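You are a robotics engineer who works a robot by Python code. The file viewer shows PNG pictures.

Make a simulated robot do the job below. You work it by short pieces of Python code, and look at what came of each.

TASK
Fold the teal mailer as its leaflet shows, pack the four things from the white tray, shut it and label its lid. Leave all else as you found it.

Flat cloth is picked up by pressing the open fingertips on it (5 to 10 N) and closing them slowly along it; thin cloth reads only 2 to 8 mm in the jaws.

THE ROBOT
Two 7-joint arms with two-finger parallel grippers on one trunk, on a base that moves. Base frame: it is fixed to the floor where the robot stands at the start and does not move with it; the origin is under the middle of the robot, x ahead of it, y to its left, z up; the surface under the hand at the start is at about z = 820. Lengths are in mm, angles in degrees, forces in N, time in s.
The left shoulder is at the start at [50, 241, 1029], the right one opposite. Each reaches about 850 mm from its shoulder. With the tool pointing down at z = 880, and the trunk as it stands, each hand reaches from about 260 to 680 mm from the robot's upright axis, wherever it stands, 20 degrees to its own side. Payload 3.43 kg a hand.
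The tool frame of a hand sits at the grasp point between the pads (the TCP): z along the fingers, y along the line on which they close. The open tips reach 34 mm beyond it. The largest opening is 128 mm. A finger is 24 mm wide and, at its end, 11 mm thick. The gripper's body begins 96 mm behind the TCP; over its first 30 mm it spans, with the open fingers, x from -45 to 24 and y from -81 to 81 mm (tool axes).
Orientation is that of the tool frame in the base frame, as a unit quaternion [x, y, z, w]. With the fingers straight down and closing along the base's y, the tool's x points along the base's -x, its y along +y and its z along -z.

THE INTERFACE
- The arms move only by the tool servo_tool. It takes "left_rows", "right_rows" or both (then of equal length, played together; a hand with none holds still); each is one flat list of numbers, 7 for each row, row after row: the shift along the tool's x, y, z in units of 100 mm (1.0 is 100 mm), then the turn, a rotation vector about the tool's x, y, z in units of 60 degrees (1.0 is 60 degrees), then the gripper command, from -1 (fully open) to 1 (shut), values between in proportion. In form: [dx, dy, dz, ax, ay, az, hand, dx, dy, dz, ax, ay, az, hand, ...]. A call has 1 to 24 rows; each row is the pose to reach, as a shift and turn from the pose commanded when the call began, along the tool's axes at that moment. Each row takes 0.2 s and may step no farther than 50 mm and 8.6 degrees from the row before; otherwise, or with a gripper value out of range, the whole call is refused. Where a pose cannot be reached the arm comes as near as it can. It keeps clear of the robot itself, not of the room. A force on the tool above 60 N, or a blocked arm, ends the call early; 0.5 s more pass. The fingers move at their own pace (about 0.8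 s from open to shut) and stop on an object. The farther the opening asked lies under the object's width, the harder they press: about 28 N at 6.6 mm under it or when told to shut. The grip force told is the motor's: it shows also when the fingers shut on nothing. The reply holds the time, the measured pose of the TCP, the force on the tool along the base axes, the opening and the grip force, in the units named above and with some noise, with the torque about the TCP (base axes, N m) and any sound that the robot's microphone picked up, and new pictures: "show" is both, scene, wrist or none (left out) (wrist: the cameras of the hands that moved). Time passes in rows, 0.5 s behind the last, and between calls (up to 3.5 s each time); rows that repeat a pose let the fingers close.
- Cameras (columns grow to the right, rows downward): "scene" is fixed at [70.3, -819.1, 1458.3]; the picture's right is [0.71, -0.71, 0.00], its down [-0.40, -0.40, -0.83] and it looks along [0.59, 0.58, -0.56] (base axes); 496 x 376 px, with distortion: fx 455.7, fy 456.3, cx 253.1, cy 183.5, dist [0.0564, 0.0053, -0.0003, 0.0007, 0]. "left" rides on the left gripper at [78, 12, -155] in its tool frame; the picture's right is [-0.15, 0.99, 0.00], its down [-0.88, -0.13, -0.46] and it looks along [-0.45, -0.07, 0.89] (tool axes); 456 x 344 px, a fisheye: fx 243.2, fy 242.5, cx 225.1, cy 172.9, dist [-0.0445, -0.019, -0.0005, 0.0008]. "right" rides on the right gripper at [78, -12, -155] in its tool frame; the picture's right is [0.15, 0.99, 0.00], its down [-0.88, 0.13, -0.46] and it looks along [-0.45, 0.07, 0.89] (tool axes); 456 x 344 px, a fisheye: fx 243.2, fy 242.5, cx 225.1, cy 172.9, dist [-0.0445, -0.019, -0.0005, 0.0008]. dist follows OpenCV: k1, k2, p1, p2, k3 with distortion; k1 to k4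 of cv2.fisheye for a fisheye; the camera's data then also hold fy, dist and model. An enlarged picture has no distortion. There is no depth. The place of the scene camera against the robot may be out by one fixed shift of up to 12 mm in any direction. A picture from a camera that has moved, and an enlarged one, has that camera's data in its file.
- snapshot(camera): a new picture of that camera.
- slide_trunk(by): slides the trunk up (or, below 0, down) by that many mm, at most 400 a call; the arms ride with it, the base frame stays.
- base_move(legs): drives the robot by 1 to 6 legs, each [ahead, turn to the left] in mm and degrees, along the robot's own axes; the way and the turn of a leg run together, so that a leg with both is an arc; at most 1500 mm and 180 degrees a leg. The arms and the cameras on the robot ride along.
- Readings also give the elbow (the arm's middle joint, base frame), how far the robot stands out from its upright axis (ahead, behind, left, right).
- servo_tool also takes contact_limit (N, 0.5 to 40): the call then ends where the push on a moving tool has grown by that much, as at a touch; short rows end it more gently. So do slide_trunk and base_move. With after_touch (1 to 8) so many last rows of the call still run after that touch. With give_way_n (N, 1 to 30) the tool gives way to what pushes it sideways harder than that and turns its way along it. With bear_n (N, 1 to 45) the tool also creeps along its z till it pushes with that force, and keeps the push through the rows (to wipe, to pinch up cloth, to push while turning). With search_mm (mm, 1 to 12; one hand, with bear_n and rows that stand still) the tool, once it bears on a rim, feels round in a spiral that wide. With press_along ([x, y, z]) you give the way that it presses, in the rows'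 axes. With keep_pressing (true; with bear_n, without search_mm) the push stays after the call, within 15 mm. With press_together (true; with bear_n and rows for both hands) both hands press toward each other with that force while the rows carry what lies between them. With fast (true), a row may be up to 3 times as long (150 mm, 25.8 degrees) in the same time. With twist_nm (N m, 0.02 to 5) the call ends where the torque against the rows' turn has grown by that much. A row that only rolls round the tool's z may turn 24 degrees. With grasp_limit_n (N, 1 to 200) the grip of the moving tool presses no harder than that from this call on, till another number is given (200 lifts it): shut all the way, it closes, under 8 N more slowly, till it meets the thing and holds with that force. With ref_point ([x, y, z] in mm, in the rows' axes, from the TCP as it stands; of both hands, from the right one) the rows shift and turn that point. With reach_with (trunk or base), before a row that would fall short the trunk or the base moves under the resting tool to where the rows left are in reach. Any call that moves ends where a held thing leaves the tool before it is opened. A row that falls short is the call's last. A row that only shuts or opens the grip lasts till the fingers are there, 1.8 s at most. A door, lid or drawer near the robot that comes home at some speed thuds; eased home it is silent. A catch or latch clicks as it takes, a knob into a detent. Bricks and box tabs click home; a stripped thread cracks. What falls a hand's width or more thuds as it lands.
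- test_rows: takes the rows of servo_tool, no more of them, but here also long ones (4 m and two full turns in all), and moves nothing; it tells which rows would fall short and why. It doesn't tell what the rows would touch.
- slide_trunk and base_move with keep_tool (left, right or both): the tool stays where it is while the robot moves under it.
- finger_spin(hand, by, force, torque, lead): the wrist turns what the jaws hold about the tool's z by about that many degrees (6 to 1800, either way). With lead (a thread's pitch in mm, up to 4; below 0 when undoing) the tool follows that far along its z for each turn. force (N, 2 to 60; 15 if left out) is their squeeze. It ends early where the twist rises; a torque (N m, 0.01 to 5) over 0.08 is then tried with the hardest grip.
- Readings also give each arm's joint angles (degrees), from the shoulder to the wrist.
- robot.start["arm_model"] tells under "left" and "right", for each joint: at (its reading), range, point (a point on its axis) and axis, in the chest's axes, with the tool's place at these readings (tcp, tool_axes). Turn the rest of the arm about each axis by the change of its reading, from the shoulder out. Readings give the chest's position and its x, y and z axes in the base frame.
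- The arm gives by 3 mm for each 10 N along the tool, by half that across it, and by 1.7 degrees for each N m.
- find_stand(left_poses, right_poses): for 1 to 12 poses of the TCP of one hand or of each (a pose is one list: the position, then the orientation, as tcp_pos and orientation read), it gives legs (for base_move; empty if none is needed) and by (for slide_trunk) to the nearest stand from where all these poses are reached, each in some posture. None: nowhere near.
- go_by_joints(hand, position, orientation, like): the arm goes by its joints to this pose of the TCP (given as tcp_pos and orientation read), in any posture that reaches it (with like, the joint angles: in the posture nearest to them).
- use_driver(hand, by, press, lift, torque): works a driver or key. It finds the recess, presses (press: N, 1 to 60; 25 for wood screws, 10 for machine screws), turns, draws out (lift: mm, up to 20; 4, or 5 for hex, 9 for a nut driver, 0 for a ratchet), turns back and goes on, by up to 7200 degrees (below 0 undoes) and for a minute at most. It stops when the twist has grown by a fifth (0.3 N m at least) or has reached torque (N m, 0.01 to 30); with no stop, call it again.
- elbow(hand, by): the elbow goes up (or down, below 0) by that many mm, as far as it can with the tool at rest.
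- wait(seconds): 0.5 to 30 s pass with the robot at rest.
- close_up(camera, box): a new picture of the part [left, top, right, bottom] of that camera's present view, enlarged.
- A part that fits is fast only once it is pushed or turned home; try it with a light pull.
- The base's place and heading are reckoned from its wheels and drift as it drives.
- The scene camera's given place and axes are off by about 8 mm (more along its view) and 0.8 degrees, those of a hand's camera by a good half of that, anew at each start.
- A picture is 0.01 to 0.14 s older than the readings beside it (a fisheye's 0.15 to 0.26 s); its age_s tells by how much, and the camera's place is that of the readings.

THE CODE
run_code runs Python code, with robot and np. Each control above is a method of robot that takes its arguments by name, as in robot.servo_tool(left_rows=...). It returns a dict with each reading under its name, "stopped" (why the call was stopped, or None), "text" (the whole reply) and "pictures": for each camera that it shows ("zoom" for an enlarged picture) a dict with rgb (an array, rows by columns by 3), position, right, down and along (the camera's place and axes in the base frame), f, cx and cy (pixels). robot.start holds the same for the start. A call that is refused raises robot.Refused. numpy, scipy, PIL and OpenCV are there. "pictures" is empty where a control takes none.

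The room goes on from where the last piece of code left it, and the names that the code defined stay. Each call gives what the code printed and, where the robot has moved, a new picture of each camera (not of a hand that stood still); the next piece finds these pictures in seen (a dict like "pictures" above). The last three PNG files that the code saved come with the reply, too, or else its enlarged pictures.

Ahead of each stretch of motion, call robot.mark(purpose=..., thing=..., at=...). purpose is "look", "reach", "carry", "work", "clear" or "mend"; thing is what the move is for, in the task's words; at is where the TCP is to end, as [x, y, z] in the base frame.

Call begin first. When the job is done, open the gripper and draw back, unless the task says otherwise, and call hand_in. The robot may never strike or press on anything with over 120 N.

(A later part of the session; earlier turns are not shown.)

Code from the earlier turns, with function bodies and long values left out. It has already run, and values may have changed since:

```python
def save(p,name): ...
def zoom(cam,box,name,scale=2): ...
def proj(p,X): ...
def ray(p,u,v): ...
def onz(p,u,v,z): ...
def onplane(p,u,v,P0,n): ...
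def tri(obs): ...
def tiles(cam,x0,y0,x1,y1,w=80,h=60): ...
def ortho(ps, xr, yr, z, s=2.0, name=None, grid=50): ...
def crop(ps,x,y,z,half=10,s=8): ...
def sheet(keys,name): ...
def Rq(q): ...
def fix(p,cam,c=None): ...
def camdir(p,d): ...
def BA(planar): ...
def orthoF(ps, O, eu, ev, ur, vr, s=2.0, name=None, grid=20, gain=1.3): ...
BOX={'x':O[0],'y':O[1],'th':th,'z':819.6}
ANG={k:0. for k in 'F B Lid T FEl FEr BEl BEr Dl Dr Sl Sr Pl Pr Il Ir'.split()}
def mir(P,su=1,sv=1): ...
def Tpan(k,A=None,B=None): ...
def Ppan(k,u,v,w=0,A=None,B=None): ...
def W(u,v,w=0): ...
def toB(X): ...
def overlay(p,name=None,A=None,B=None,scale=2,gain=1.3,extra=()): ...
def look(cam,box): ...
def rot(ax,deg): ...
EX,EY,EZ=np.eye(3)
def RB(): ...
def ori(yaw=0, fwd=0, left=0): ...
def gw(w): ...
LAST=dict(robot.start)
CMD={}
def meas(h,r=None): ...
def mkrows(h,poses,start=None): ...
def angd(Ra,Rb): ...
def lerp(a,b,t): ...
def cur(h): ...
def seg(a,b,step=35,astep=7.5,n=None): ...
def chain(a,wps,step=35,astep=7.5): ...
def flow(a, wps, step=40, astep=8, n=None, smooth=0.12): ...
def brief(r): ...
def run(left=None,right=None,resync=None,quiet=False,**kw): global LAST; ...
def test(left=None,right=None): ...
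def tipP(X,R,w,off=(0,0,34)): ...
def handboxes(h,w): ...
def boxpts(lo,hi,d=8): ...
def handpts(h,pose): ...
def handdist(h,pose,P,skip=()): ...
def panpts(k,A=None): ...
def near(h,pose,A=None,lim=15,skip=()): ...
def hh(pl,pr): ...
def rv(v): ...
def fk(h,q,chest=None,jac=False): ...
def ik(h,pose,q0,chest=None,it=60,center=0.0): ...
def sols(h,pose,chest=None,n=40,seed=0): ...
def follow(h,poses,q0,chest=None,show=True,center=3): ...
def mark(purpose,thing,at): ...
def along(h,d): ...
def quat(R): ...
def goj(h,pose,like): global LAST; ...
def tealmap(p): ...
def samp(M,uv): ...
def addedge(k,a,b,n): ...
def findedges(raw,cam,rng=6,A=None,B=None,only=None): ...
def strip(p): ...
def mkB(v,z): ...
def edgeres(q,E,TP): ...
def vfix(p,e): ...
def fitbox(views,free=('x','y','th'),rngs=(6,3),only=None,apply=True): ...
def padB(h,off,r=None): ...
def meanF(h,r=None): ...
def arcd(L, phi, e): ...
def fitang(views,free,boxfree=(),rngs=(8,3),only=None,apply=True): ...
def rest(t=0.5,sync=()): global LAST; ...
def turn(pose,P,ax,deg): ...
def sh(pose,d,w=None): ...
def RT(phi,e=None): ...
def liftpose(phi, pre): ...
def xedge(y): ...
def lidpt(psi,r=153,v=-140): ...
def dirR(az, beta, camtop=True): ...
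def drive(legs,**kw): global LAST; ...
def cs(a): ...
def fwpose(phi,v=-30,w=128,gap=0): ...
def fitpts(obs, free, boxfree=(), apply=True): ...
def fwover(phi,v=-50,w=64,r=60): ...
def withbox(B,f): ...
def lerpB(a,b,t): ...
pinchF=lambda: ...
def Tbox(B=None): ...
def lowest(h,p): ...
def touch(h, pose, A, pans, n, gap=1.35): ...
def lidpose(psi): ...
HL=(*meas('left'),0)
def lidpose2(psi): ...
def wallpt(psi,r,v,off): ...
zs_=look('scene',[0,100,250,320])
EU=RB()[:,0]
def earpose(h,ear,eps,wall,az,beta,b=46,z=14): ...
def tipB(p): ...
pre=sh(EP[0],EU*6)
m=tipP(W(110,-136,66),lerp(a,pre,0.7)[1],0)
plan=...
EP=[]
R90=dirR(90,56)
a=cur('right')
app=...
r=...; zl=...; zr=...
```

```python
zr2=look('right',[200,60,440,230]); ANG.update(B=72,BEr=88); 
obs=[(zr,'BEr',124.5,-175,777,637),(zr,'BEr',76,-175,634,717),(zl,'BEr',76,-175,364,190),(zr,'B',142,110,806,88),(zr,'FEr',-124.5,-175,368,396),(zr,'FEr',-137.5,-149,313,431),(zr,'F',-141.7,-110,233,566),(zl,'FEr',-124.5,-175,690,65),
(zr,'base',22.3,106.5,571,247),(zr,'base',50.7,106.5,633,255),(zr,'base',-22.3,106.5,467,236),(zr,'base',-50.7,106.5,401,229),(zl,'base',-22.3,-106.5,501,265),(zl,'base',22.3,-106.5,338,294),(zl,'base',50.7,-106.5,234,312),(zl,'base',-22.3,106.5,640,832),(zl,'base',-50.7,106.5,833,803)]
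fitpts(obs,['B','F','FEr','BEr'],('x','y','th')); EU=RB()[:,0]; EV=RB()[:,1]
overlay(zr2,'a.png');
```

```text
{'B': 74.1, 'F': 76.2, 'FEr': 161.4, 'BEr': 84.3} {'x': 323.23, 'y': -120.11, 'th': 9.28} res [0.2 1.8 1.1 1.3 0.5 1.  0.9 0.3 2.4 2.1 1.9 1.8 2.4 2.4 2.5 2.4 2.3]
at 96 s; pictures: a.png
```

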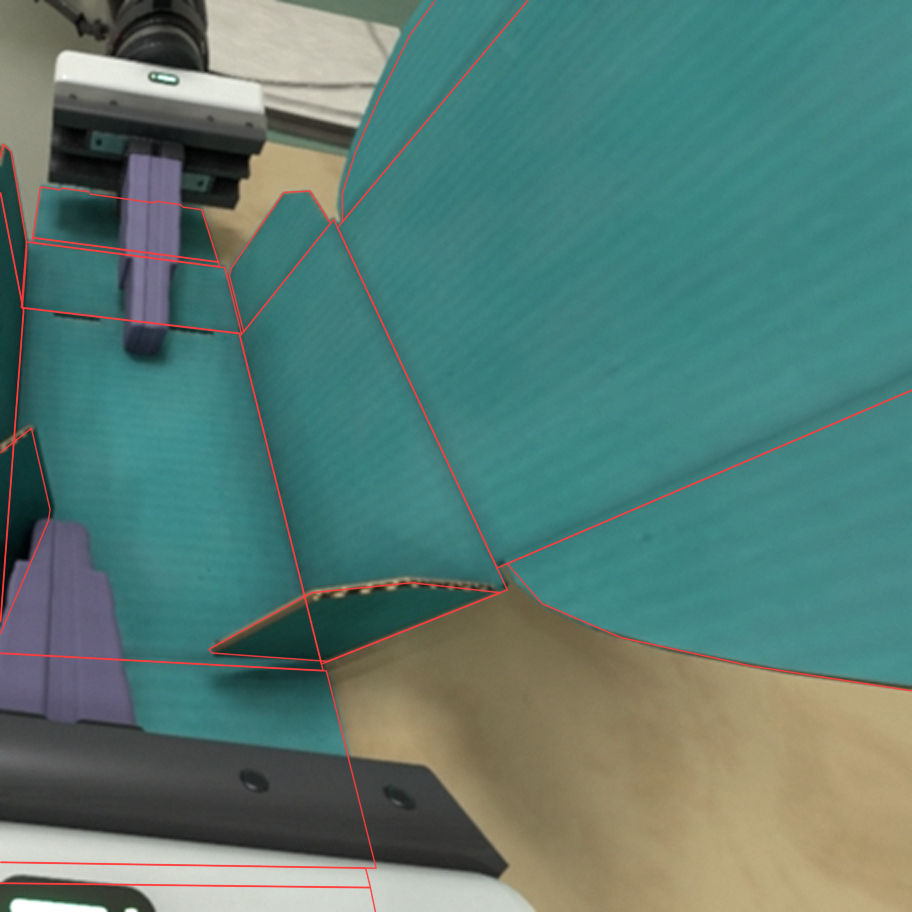

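```python
CMD['right']=meas('right'); a=cur('right')
b=sh(a,-EU*9+EV*2)
mark('work','teal mailer front right ear',b[0])
r=run(right=seg(a,b,n=2),quiet=True); rest(0.6); print(meanF('right'))
ANG.update(F=72,FEr=168)
zl=look('left',[200,60,320,180]); overlay(zl,'a.png'); zr=look('right',[120,60,280,220]); overlay(zr,'b.png');
```

```text
[ 3.72446393 -0.77069349  0.05      ]
at 98 s; pictures: scene, right, a.png, b.png
```

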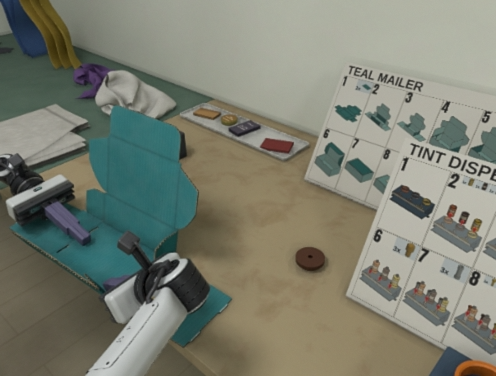

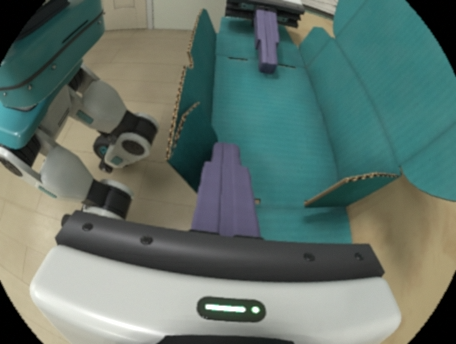

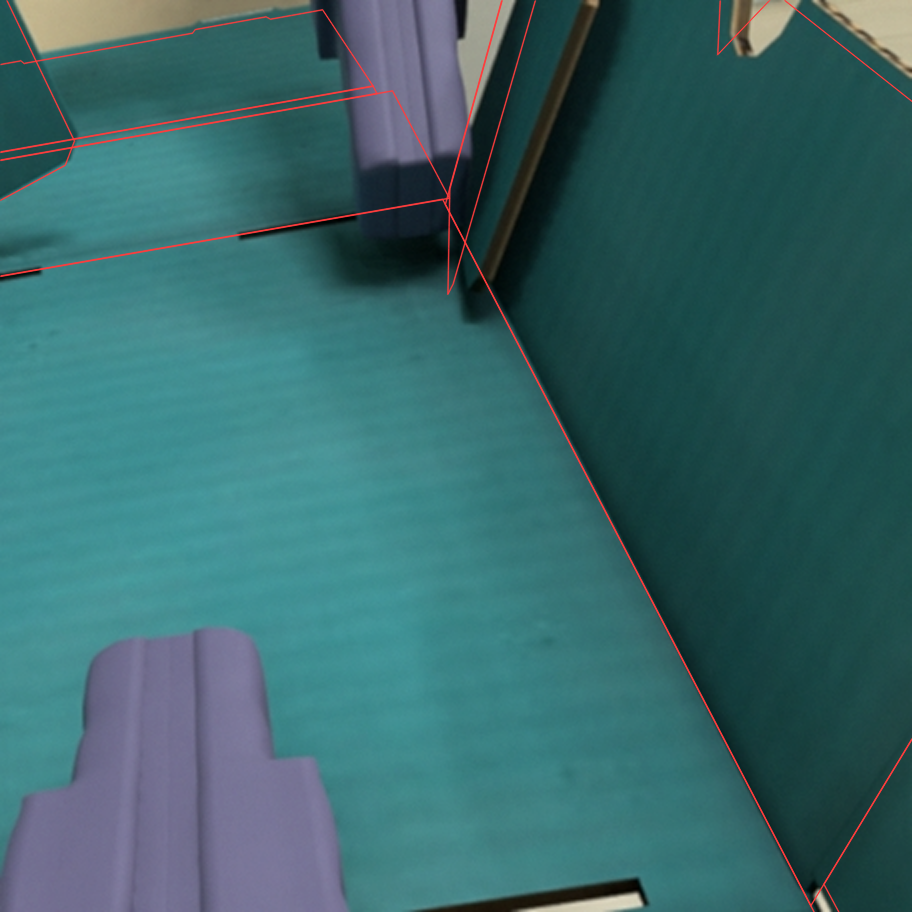

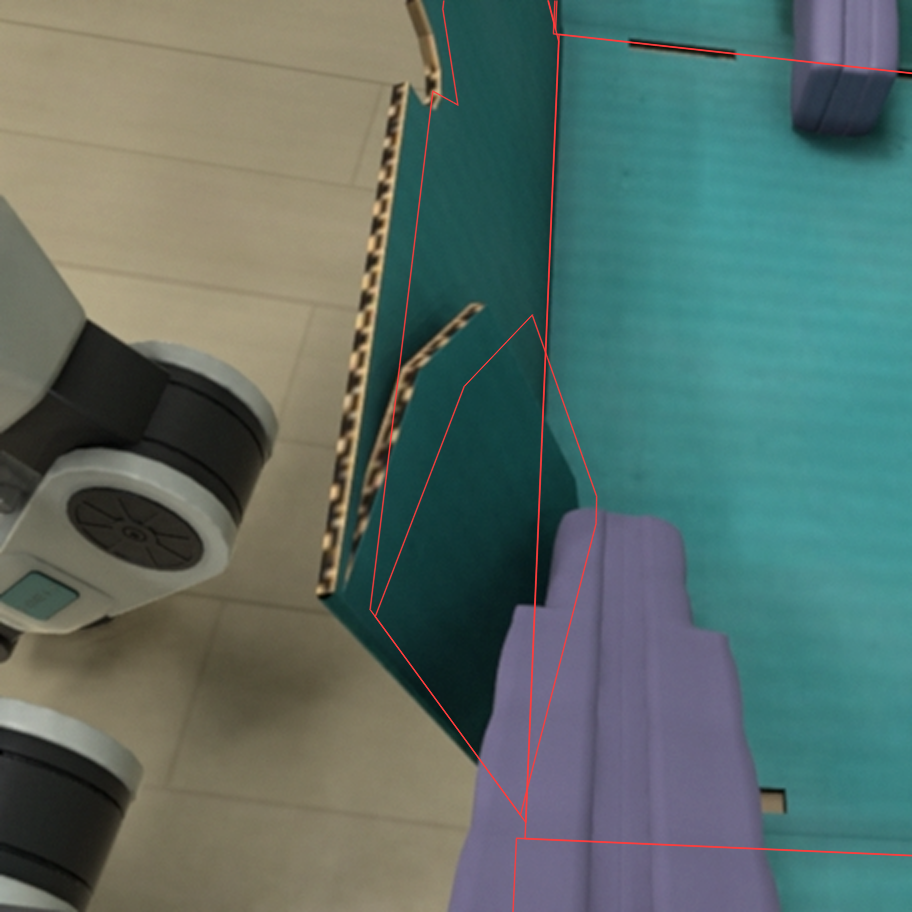

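```python
CMD['right']=meas('right'); ANG.update(F=76,FEr=92)
Rh=ori(0,28,0); holdR=tipP(W(5,-30,9.5),Rh,70); a=cur('right')
w1=tipP(W(-30,-92,20),R90,0); w2=tipP(W(-27,-132,30),R90,0)
w3=tipP(W(-18,-140,98),lerp(w2,holdR,0.33)[1],0); w4=tipP(W(-5,-50,104),lerp(w2,holdR,0.75)[1],50); w5=tipP(W(2,-30,55),Rh,70)
path=flow(a,[w1,w2,w3,w4,w5,holdR],step=36,astep=8.0)
print(len(path),[(i,near('right',p,None,8)) for i,p in enumerate(path) if near('right',p,None,8)],min(hh(HL,p)[0] for p in path))
r=test(right=path[:24])
if 'every row' in r['text']:
    mark('reach','teal mailer base (hold it down)',holdR[0]); r=run(right=path); rest(0.5,['right'])
    zl=look('left',[150,50,320,180]); overlay(zl,'a.png'); zr=look('right',[60,40,400,230]); overlay(zr,'b.png');
```

```text
22 [(0, {'FEr': (-4.6, 'fing')}), (1, {'FEr': (-4.9, 'fing')}), (21, {'base': (4.2, 'fing')})] 52.9
every row is in reach
right err [ 0.  -1.2  0.5] 0.27
l tcp [310.4 -12.5 843.1] tipB [ 3.8 75.6 13. ] F [0.0, -0.1, 29.3] M [-0.87, -0.08, 0.01] w 0.0 21.4 J [57, 44, -70, 103, -56, 33, -61]
r tcp [ 317.3 -152.7  860.7] tipB [  4.7 -31.2   9.9] F [0.0, 0.1, 0.0] M [0.04, 0.01, 0.0] w 70.4 0.2 J [95, 47, -88, 123, -110, 82, -112]
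right joints allow a turn about the tool's z of: [300.0, -60.0]|chest position: [-161.8, -0.3, 1031.2] | stopped: None
at 103 s; pictures: scene, right, a.png, b.png
```

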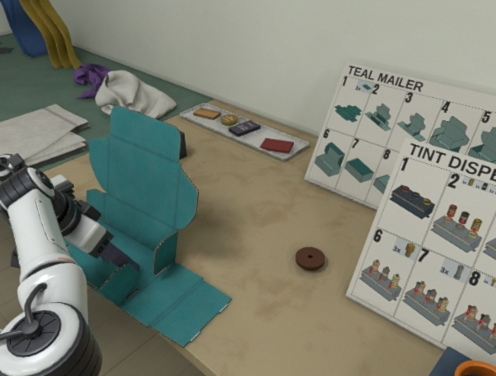

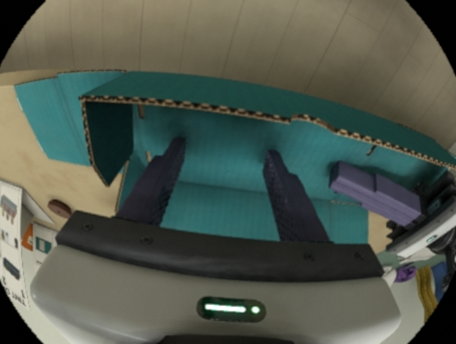

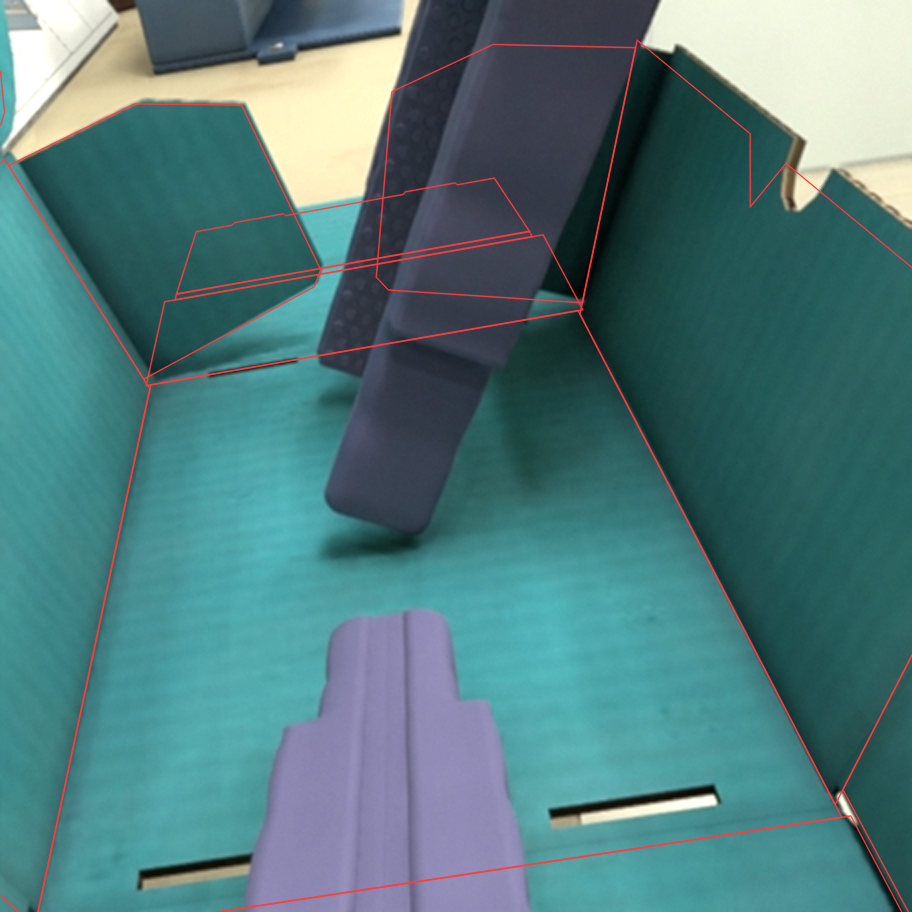

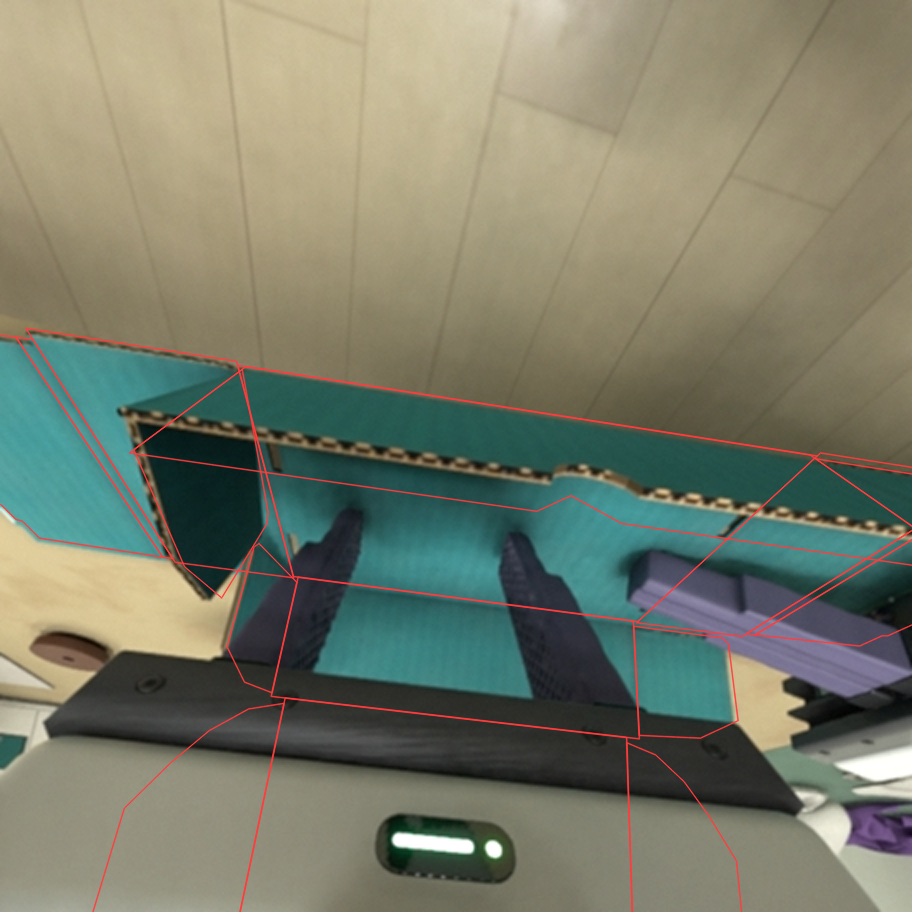

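```python
ANG.update(F=66)
fitpts([(zr,'F',-141.7,-110,122,411),(zr,'FEr',-124.5,-175,208,597),(zr,'FEr',-137.5,-149,167,545),(zr,'F',-141.7,-11,553,480),(zl,'F',-141.7,-110,676,48),(zl,'F',-141.7,-11,798,140),(zl,'BEr',124.5,-175,243,103)],['F','FEr','B','BEr'])
mark('work','teal mailer base (hold it down)',holdR[0]-EZ*3)
r=run(right=[cur('right')]*5,bear_n=20,press_along=along('right',-EZ),keep_pressing=True)
HR=(*meas('right'),70); CHEST=np.array(LAST['chest position'])
for ear,plan in(('BEl',[(0,75,-76),(10,86,-78),(27,90,-80),(46,91,-84),(66,90,-87),(86,86,-90),(106,82,-91),(126,79,-92),(144,76,-93),(160,74,-94)]),('FEl',[(0,66,-90),(10,84,-90),(27,90,-90),(46,91,-90),(66,90,-90),(86,86,-89),(106,82,-88),(126,79,-87),(144,76,-86),(160,74,-85)])):
    E=[]
    for eps,wall,az in plan:
        p,A=earpose('left',ear,eps,wall,az,56,z=15); E.append(p); print(ear,eps,tipB(p),round(lowest('left',p),1),near('left',p,A,5),hh(p,HR),near('right',HR,A,8,).keys())
    globals()['E'+ear]=E
follow('left',[EBEl[0],EBEl[-1],EFEl[0],EFEl[-1]],LAST['left_joint angles']);
```

```text
{'F': 67.9, 'FEr': 92.4, 'B': 74.9, 'BEr': 78.4} {} res [1.2 0.3 1.5 2.  1.  0.4 0. ]
l tcp [309.4 -13.5 843. ] tipB [ 2.7 74.8 12.8] F [0.6, -0.1, 28.2] M [-0.84, -0.11, 0.02] w 0.0 22.2 J [57, 44, -70, 103, -56, 33, -61]
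r tcp [ 314.2 -151.3  857.9] tipB [  2.4 -29.3   7.4] F [-4.8, -4.1, 21.6] M [-0.05, -0.01, 0.01] w 70.4 0.1 J [94, 48, -88, 123, -111, 81, -112]
right joints allow a turn about the tool's z of: [300.0, -60.0]|chest position: [-162.4, -0.6, 1030.7] | stopped: None
BEl 0 [103. 156.   7.] -1.7 {'BEl': (1.4, 'fing')} (153.1, 'fing') dict_keys(['base'])
BEl 10 [ 77. 158.  14.] 5.2 {'BEl': (1.5, 'fing'), 'Sl': (4.0, 'fing')} (143.5, 'fing') dict_keys(['base'])
BEl 27 [ 60. 157.  15.] 6.3 {'BEl': (1.5, 'fing')} (137.6, 'fing') dict_keys(['base'])
BEl 46 [ 44. 151.  15.] 6.4 {'BEl': (1.4, 'fing')} (127.6, 'fing') dict_keys(['base'])
BEl 66 [ 31. 138.  15.] 6.3 {'BEl': (1.4, 'fing')} (112.3, 'fing') dict_keys(['base'])
BEl 86 [ 25. 121.  15.] 6.2 {'BEl': (1.5, 'fing')} (94.5, 'fing') dict_keys(['base'])
BEl 106 [ 25. 106.  15.] 6.6 {'BEl': (1.4, 'fing')} (81.1, 'fing') dict_keys(['base'])
BEl 126 [29. 92. 16.] 7.6 {'BEl': (1.4, 'fing')} (68.8, 'fing') dict_keys(['base'])
BEl 144 [36. 80. 18.] 8.8 {'BEl': (1.5, 'fing')} (60.1, 'fing') dict_keys(['base'])
BEl 160 [47. 71. 18.] 9.4 {'BEl': (1.5, 'fing')} (55.4, 'fing') dict_keys(['base'])
FEl 0 [-96. 156.   6.] -3.0 {'FEl': (1.5, 'fing')} (135.6, 'fing') dict_keys(['base'])
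FEl 10 [-76. 158.  14.] 4.8 {'FEl': (1.4, 'fing'), 'Sl': (3.9, 'fing')} (131.5, 'fing') dict_keys(['base'])
FEl 27 [-61. 157.  15.] 6.3 {'FEl': (1.5, 'fing')} (130.4, 'fing') dict_keys(['base'])
FEl 46 [-45. 152.  15.] 6.4 {'FEl': (1.5, 'fing')} (122.8, 'fing') dict_keys(['base'])
FEl 66 [-31. 138.  15.] 6.3 {'FEl': (1.5, 'fing')} (109.0, 'fing') dict_keys(['base'])
FEl 86 [-25. 122.  15.] 6.2 {'FEl': (1.4, 'fing')} (92.6, 'fing') dict_keys(['base'])
FEl 106 [-25. 107.  15.] 6.6 {'FEl': (1.4, 'fing')} (78.0, 'fing') dict_keys(['base'])
FEl 126 [-29.  92.  16.] 7.5 {'FEl': (1.4, 'fing')} (63.2, 'fing') dict_keys(['base'])
FEl 144 [-36.  80.  17.] 8.7 {'FEl': (1.4, 'fing')} (51.7, 'fing') dict_keys(['base'])
FEl 160 [-46.  71.  18.] 9.7 {'FEl': (1.5, 'fing')} (44.2, 'fing') dict_keys(['base'])
[388  76 847] [ 76  50 -81  99 -74  38 -31] err 0.0/0.0 elbow [ 96. 466. 982.]
[355 -14 858] [ 76  36 -77  91 -66  49 -44] err 0.0/0.0 elbow [142. 408. 970.]
[199  46 845] [ 70  64 -80 132 -83  36 -22] err 0.0/0.0 elbow [ 35. 509. 980.]
[259 -30 858] [ 74  44 -80 121 -99  39  -1] err 0.0/0.0 elbow [114. 444. 969.]
at 104 s; pictures: scene
```

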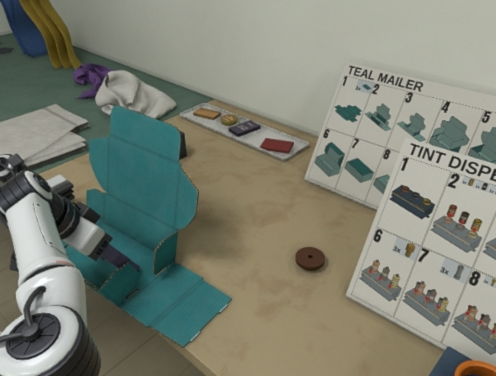

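```python
m=meas('left'); CMD['left']=(m[0]-EZ*8,rot(EU,-1.2)@m[1]); a=(m[0],m[1],0)
E=list(EBEl); E[0]=sh(E[0],EZ*7.5); pre=sh(E[0],EU*6+EZ*3)
Rm=dirR(-84,60)
app=flow(a,[sh(a,EZ*12),tipP(W(30,165,27),Rm,0),tipP(W(72,203,25),dirR(-80,58),0),tipP(W(112,196,22),E[0][1],0)],step=34)
print([near('left',p,None,6) for p in app[1:]])
r=test(left=app+[pre]+E)
if 'every row' in r['text']:
    mark('reach','teal mailer back left ear',pre[0]); run(left=app); CMD['left']=meas('left')
    mark('work','teal mailer back left ear',E[-1][0])
    r=run(left=seg(cur('left'),pre,n=2)+E); rest(0.6); print(meanF('left'))
    ANG.update(B=73,BEl=161)
    zl=look('left',[100,40,330,230]); overlay(zl,'a.png');
```

```text
[{}, {}, {}, {}, {}, {}, {}]
every row is in reach
left err [ 1.2 -0.5 -5.2] 3.83
l tcp [392.2 116.8 856.5] tipB [112.5 196.5  15. ] F [0.6, -0.6, 0.5] M [0.01, 0.04, 0.02] w 0.0 21.8 J [77, 53, -78, 97, -71, 46, -35]
r tcp [ 314.5 -151.1  857.9] tipB [  2.6 -29.2   7.3] F [-3.9, -1.5, 19.4] M [-0.1, 0.02, 0.0] w 70.4 0.0 J [95, 48, -88, 123, -111, 82, -112]
left joints allow a turn about the tool's z of: [140.0, -260.0]|chest position: [-161.1, 0.4, 1030.6] | stopped: None
left err [-0.2 -0.9 -0.1] 0.58
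l tcp [355.3 -15.3 857.8] tipB [46.4 70.2 18. ] F [-0.5, 0.3, 0.2] M [0.04, 0.03, -0.01] w 0.0 21.4 J [77, 36, -78, 92, -66, 49, -43]
r tcp [ 314.5 -151.1  857.9] tipB [  2.6 -29.2   7.3] F [-2.8, -2.6, 19.3] M [-0.05, 0.03, 0.02] w 70.4 0.0 J [95, 47, -88, 123, -110, 82, -112]
left joints allow a turn about the tool's z of: [130.0, -280.0]|chest position: [-159.3, -0.4, 1026.5] | stopped: None
[-1.20370994 -0.42140523  0.06      ]
at 110 s; pictures: scene, left, a.png
```

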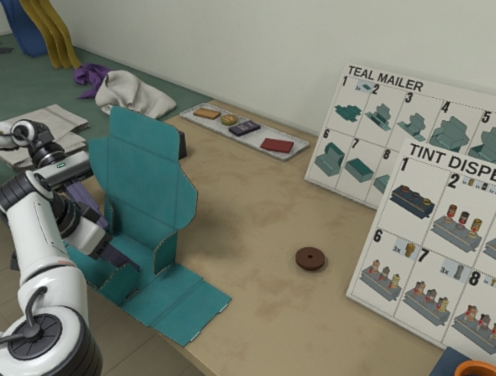

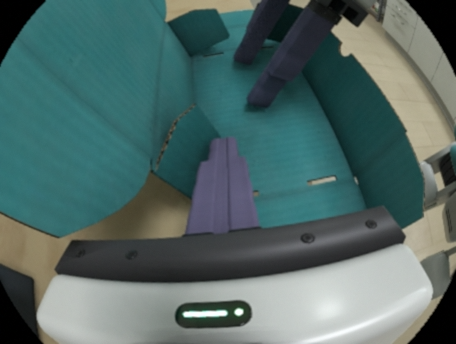

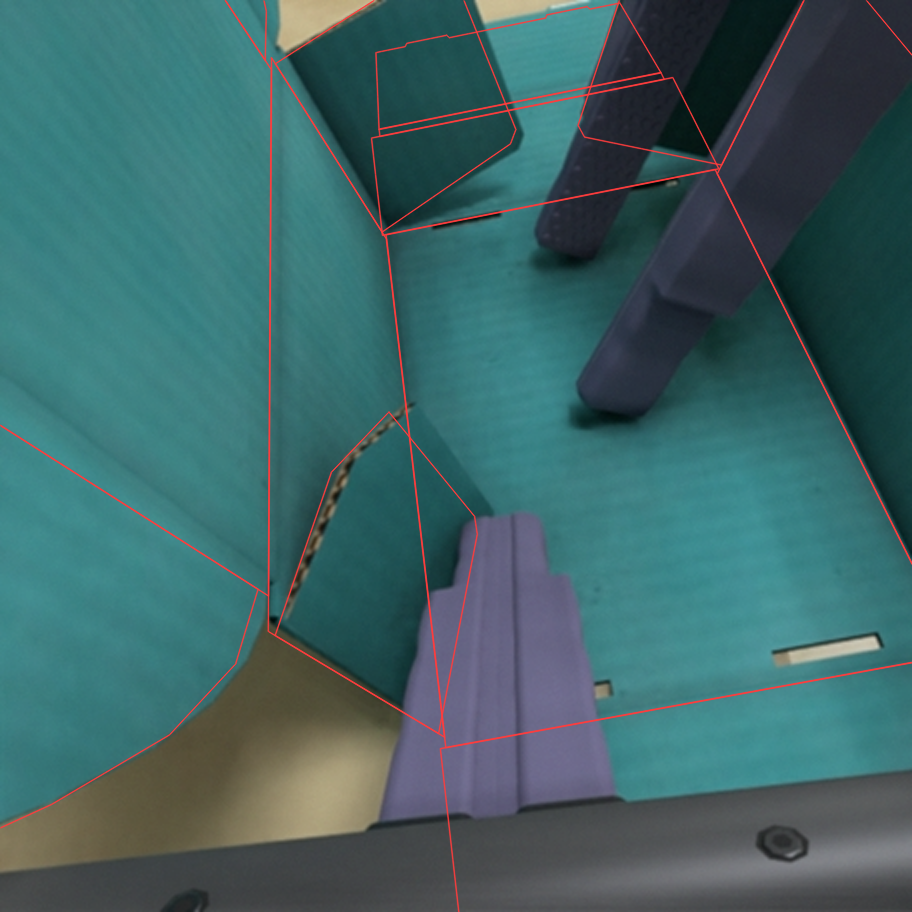

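```python
CMD['left']=meas('left'); a=cur('left'); b=sh(a,EU*7-EV*1)
Rm=dirR(-90,56)
E=list(EFEl); E[0]=sh(E[0],EZ*7.5); E.append(sh(E[-1],-EU*7-EV*1)); pre=sh(E[0],-EU*7)
app=flow(b,[tipP(W(30,92,20),Rm,0),tipP(W(22,140,22),Rm,0),tipP(W(-10,185,24),Rm,0),tipP(W(-60,203,24),Rm,0),tipP(W(-104,198,18),Rm,0),pre],step=32)
print([near('left',p,dict(ANG,BEl=88),3) for p in app[2:]])
r=test(left=[b]+app+E[::2])
if 'every row' in r['text']:
    mark('work','teal mailer back left ear',b[0]); run(left=[b,b],quiet=True); print(meanF('left'))
    mark('reach','teal mailer front left ear',pre[0]); run(left=app,quiet=True)
    mark('work','teal mailer front left ear',E[-1][0])
    r=run(left=E); rest(0.6); print(meanF('left'))
    ANG.update(B=73,BEl=88,F=70,FEl=166)
    zl=look('left',[100,40,350,230]); overlay(zl,'a.png');
```

```text
[{}, {}, {}, {}, {}, {}, {}, {}, {}, {'FEl': (2.8, 'fing')}]
every row is in reach
[-1.64162785 -0.74502215 -0.5       ]
left err [ 1.4  1.5 -0.8] 0.61
l tcp [253.9 -30.5 857.3] tipB [-51.3  71.6  17.5] F [1.5, 0.3, 0.5] M [-0.01, -0.02, 0.02] w 0.0 21.3 J [78, 45, -85, 123, -101, 36, 2]
r tcp [ 316.4 -150.5  859.2] tipB [  4.6 -29.    8.6] F [-3.3, -1.4, 19.8] M [-0.09, 0.05, -0.1] w 70.4 0.1 J [95, 47, -88, 123, -111, 82, -112]
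left joints allow a turn about the tool's z of: [250.0, -170.0]|chest position: [-160.1, -0.6, 1030.5] | stopped: None
[ 1.15907337 -0.53389973 -0.07      ]
at 118 s; pictures: scene, left, a.png
```

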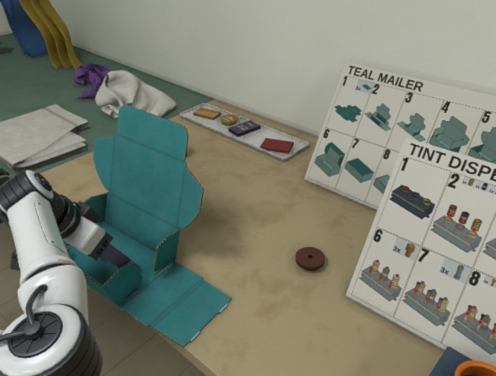

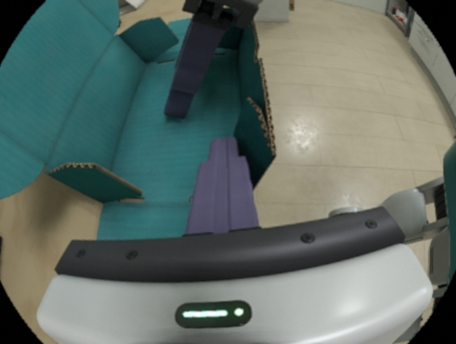

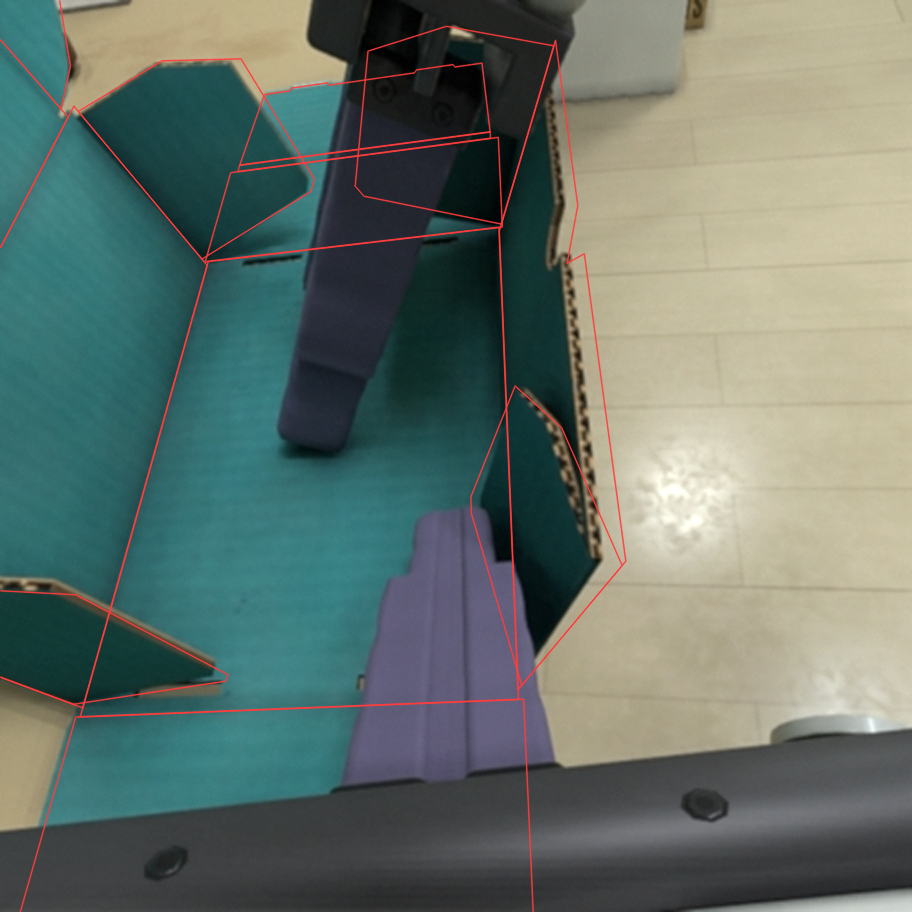

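```python
fitpts([(zl,'base',22.3,-106.5,300,257),(zl,'base',50.7,-106.5,244,263),(zl,'base',-50.7,-106.5,456,240),(zl,'base',22.3,106.5,220,690),(zl,'base',-22.3,106.5,360,684),(zl,'F',-141.7,110,598,561),(zl,'F',-141.7,11,566,256),(zl,'BEl',124.5,175,55,582),(zl,'BEl',76,175,214,664),(zl,'BEr',124.5,-175,233,60),(zl,'B',142,-110,70,110)],['F','B','BEl','BEr'],('x','y','th'))
EU=RB()[:,0]; EV=RB()[:,1]; ANG.update(FEl=92); HR=(*meas('right'),70); CMD['left']=meas('left')
def sidepose(h,S,bend,beta,w,u=-40,ov=26,gap=0):
    n_='l' if h=='left' else 'r'; sv=1 if h=='left' else -1
    A=dict(ANG); A['S'+n_]=S; A['P'+n_]=bend/2; A['I'+n_]=bend/2; R=ori(0,0,sv*beta)
    T=Tpan('I'+n_,A); slope=S+bend
    if 90-beta>slope: X=Ppan('I'+n_,u,sv*267,-1.35,A); return tipP(X+R[:,1]*sv*gap,R,w,(0,sv*w/2,34-ov)),A
    X=Ppan('I'+n_,u,sv*(267-ov),-1.35,A); return tipP(X+R[:,1]*sv*gap,R,w,(0,sv*w/2,34)),A
plan=[(0,0,45,44),(4,5,45,44),(11,10,45,44),(20,13,45,44),(30,13,45,44),(40,12,38,44),(50,11,29,36),(60,10,20,28),(70,9,11,22),(79,7,4,18),(86,4,0,16),(89.5,1,0,16)]
SP=[]
for S,bend,beta,w in plan:
    p,A=sidepose('left',S,bend,beta,w); SP.append(p); print(S,p[0].round(),near('left',p,A,8),hh(p,HR),near('right',HR,A,8))
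pre,_=sidepose('left',0,0,45,44,gap=6); up=sh(pre,-pre[1][:,2]*38); a=cur('left')
app=flow(a,[tipP(W(-30,95,20),Rm,0),tipP(W(-24,145,24),Rm,0),(W(-35,225,55),lerp(a,up,0.45)[1],10),up,pre],step=34)
print(len(app),[near('left',p,None,8) for p in app[2:]])
def edgegap(h,p):
    P=handpts(h,p); m=P[:,2]<823; return None if not m.any() else round(float((np.array([xedge(y) for y in P[m,1]])-P[m,0]).min()),1)
print([edgegap('left',p) for p in app+SP[:3]])
follow('left',[up,pre,SP[5],SP[-1]],LAST['left_joint angles']); test(left=app[::2]+[pre]+SP);
```

```text
{'F': 73.0, 'B': 70.9, 'BEl': 89.6, 'BEr': 83.1} {'x': 324.26, 'y': -120.3, 'th': 8.84} res [0.6 1.  0.9 0.3 0.6 0.1 1.  0.1 0.5 0.4 0.8]
0 [245. 128. 841.] {'Il': (1.0, 'fing')} (184.5, 'fing') {'base': (3.6, 'fing')}
4 [245. 127. 858.] {'Il': (1.1, 'fing')} (175.6, 'fing') {'base': (3.6, 'fing')}
11 [246. 122. 883.] {'Il': (1.2, 'fing')} (161.8, 'fing') {'base': (3.6, 'fing')}
20 [248. 111. 909.] {'Il': (1.3, 'fing')} (145.2, 'fing') {'base': (3.6, 'fing')}
30 [250.  98. 932.] {'Il': (1.3, 'fing')} (128.1, 'fing') {'base': (3.6, 'fing')}
40 [253.  79. 950.] {'Il': (1.3, 'fing')} (108.9, 'fing') {'base': (3.6, 'fing')}
50 [256.  60. 962.] {'Il': (1.4, 'fing')} (94.9, 'fing') {'base': (3.6, 'fing')}
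60 [259.  40. 972.] {'Il': (1.3, 'fing')} (81.2, 'fing') {'base': (3.6, 'fing')}
70 [262.  18. 978.] {'Il': (1.3, 'fing')} (65.6, 'fing') {'base': (3.6, 'fing')}
79 [265.  -2. 982.] {'Il': (1.3, 'fing')} (38.1, 'body') {'base': (3.6, 'fing')}
86 [268. -16. 983.] {'Il': (1.3, 'fing')} (19.2, 'body') {'base': (3.6, 'fing')}
89.5 [268. -21. 983.] {'Il': (1.4, 'fing')} (16.1, 'body') {'base': (3.6, 'fing')}
19 [{}, {}, {}, {}, {}, {}, {}, {}, {}, {}, {'Il': (6.3, 'fing')}, {'Il': (3.1, 'fing')}, {'Il': (0.9, 'fing')}, {'Il': (6.2, 'fing')}, {'Il': (5.7, 'fing')}, {'Il': (7.0, 'fing')}, {'Il': (7.0, 'fing')}]
[None, None, None, None, None, None, None, None, None, None, None, None, None, None, 19.4, 17.5, 13.8, 13.0, 12.2, 11.8, 11.7, None]
[240 158 863] [  69   72  -66  121  -67   60 -130] err 0.0/0.0 elbow [ -2. 529. 997.]
[245 132 836] [  66   67  -68  121  -73   56 -126] err 0.0/0.0 elbow [ 17. 519. 982.]
[253  79 950] [  87   51  -65  116  -72   74 -105] err 0.0/0.0 elbow [  97.  470. 1027.]
[268 -21 983] [117   7 -91  78 -64  98 -98] err 0.0/0.0 elbow [ 164.  257. 1171.]
every row is in reach
at 118 s; pictures: scene
```

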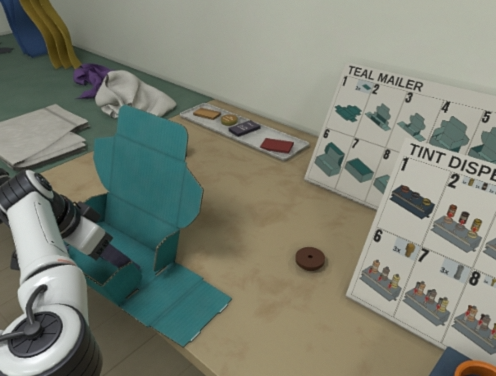

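```python
plan=[(0,0,45,44),(4,5,45,44),(11,10,45,44),(20,13,45,44),(30,13,45,44),(40,12,38,44),(50,11,29,36),(60,10,20,28),(70,8,12,20),(78,5,7,14)]
SP=[sidepose('left',*q)[0] for q in plan]
a=cur('left'); up=sh(pre,-pre[1][:,2]*44)
app=flow(a,[tipP(W(-30,95,20),Rm,0),tipP(W(-24,145,26),Rm,0),(W(-35,235,68),lerp(a,up,0.55)[1],10),sh(up,EZ*6),pre],step=34)
bad=[near('left',p,None,5) for p in app[2:]]; print(bad, hh(SP[-1],HR))
r=test(left=app)
if 'every row' in r['text'] and not any(bad):
    mark('reach','teal mailer left side flap',pre[0]); run(left=app); rest(0.5,['left'])
    zl=look('left',[120,20,340,230]); overlay(zl,'a.png'); print(padB('left',(0,22,34)))
```

```text
[{}, {}, {}, {}, {}, {}, {}, {}, {}, {}, {}, {}, {}, {}, {}, {}, {}] (50.8, 'body')
every row is in reach
left err [-0.2 -1.1 -0.2] 0.43
l tcp [244.4 130.7 836.1] tipB [-40.5 236.1  -8.5] F [-0.2, 0.2, -0.4] M [0.0, 0.03, 0.02] w 43.9 0.0 J [70, 68, -72, 121, -71, 55, -127]
r tcp [ 316.5 -150.4  859.2] tipB [  4.  -28.4   8.6] F [-4.3, -0.8, 19.6] M [-0.05, 0.04, -0.06] w 70.4 0.0 J [95, 47, -88, 123, -110, 82, -112]
left joints allow a turn about the tool's z of: [40.0, -300.0]|chest position: [-159.7, -0.3, 1024.5] | stopped: None
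[-40.41543119 251.79745158 -23.95233385]
at 122 s; pictures: scene, left, a.png
```

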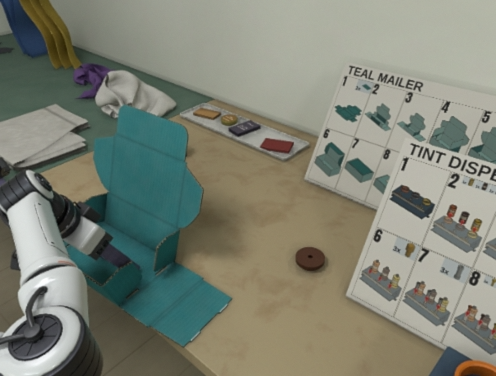

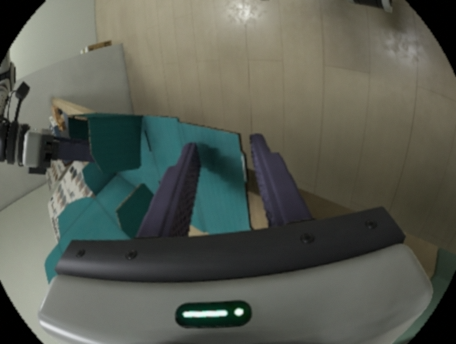

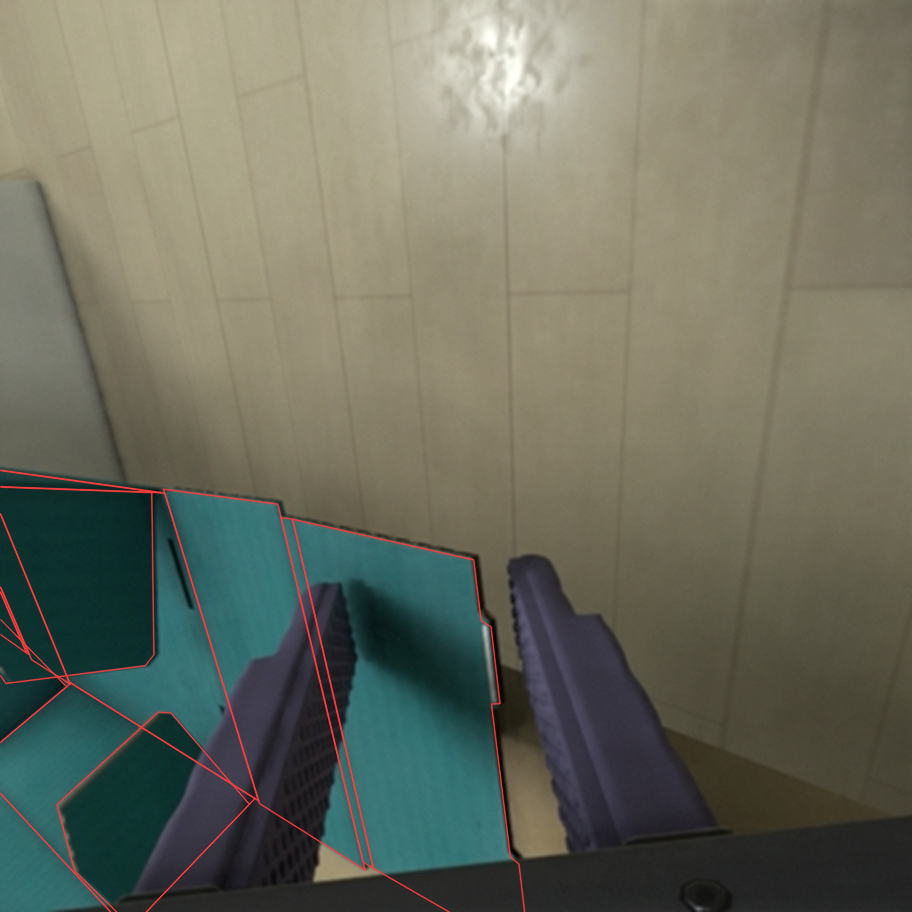

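```python
mark('work','teal mailer left side wall',SP[-1][0])
r=run(left=SP); rest(0.6); print(meanF('left'),meanF('right'))
ANG.update(Sl=78,Pl=2.5,Il=2.5)
zr=look('right',[230,40,456,220]); overlay(zr,'a.png'); zs_=look('scene',[0,120,220,300]); overlay(zs_,'b.png'); zl=look('left',[100,60,340,230]); overlay(zl,'c.png');
```

```text
Traceback (most recent call last):
  File "code74", line 3, in <module>
    r=run(left=SP); rest(0.6); print(meanF('left'),meanF('right'))
  File "code11", line 58, in run
    r=robot.servo_tool(**args,**kw); LAST=r
Refused: row 7 steps farther than a row can; nothing moved
at 122 s; pictures: scene
```

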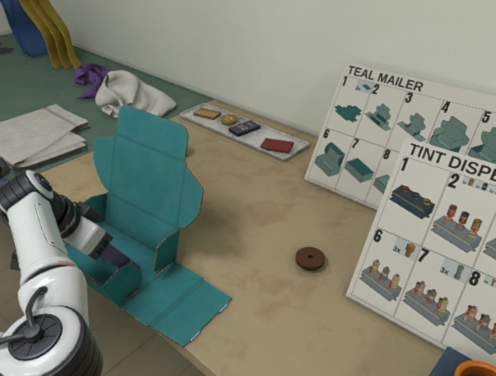

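```python
P_=np.array(plan,float); Ss=[0,4,10,17,25,33,41,49,57,65,72,78]
SP=[sidepose('left',*[np.interp(s,P_[:,0],P_[:,j]) for j in range(4)])[0] for s in Ss]
mark('work','teal mailer left side wall',SP[-1][0])
r=run(left=SP); rest(0.6); print(meanF('left'),meanF('right'))
ANG.update(Sl=78,Pl=2.5,Il=2.5)
zr=look('right',[230,40,456,220]); overlay(zr,'a.png'); zs_=look('scene',[0,120,220,300]); overlay(zs_,'b.png'); zl=look('left',[100,60,340,230]); overlay(zl,'c.png');
```

```text
left err [ 0.5 -0.7  1.4] 0.52
l tcp [264.7   5.  982.5] tipB [-39.8 129.  128. ] F [0.4, 0.8, 0.1] M [0.03, 0.0, -0.05] w 13.9 0.2 J [108, 16, -79, 88, -72, 100, -94]
r tcp [ 316.6 -150.4  859.2] tipB [  4.1 -28.4   8.6] F [-4.7, -1.2, 21.0] M [-0.13, 0.04, -0.11] w 70.4 0.0 J [95, 47, -88, 123, -110, 82, -112]
left joints allow a turn about the tool's z of: [80.0, -310.0]|chest position: [-161.0, 0.4, 1028.2] | stopped: None
[-0.24903354  0.67630045  0.28      ] [-4.97259418 -1.12929499 21.22      ]
at 126 s; pictures: scene, left, a.png, b.png, c.png
```

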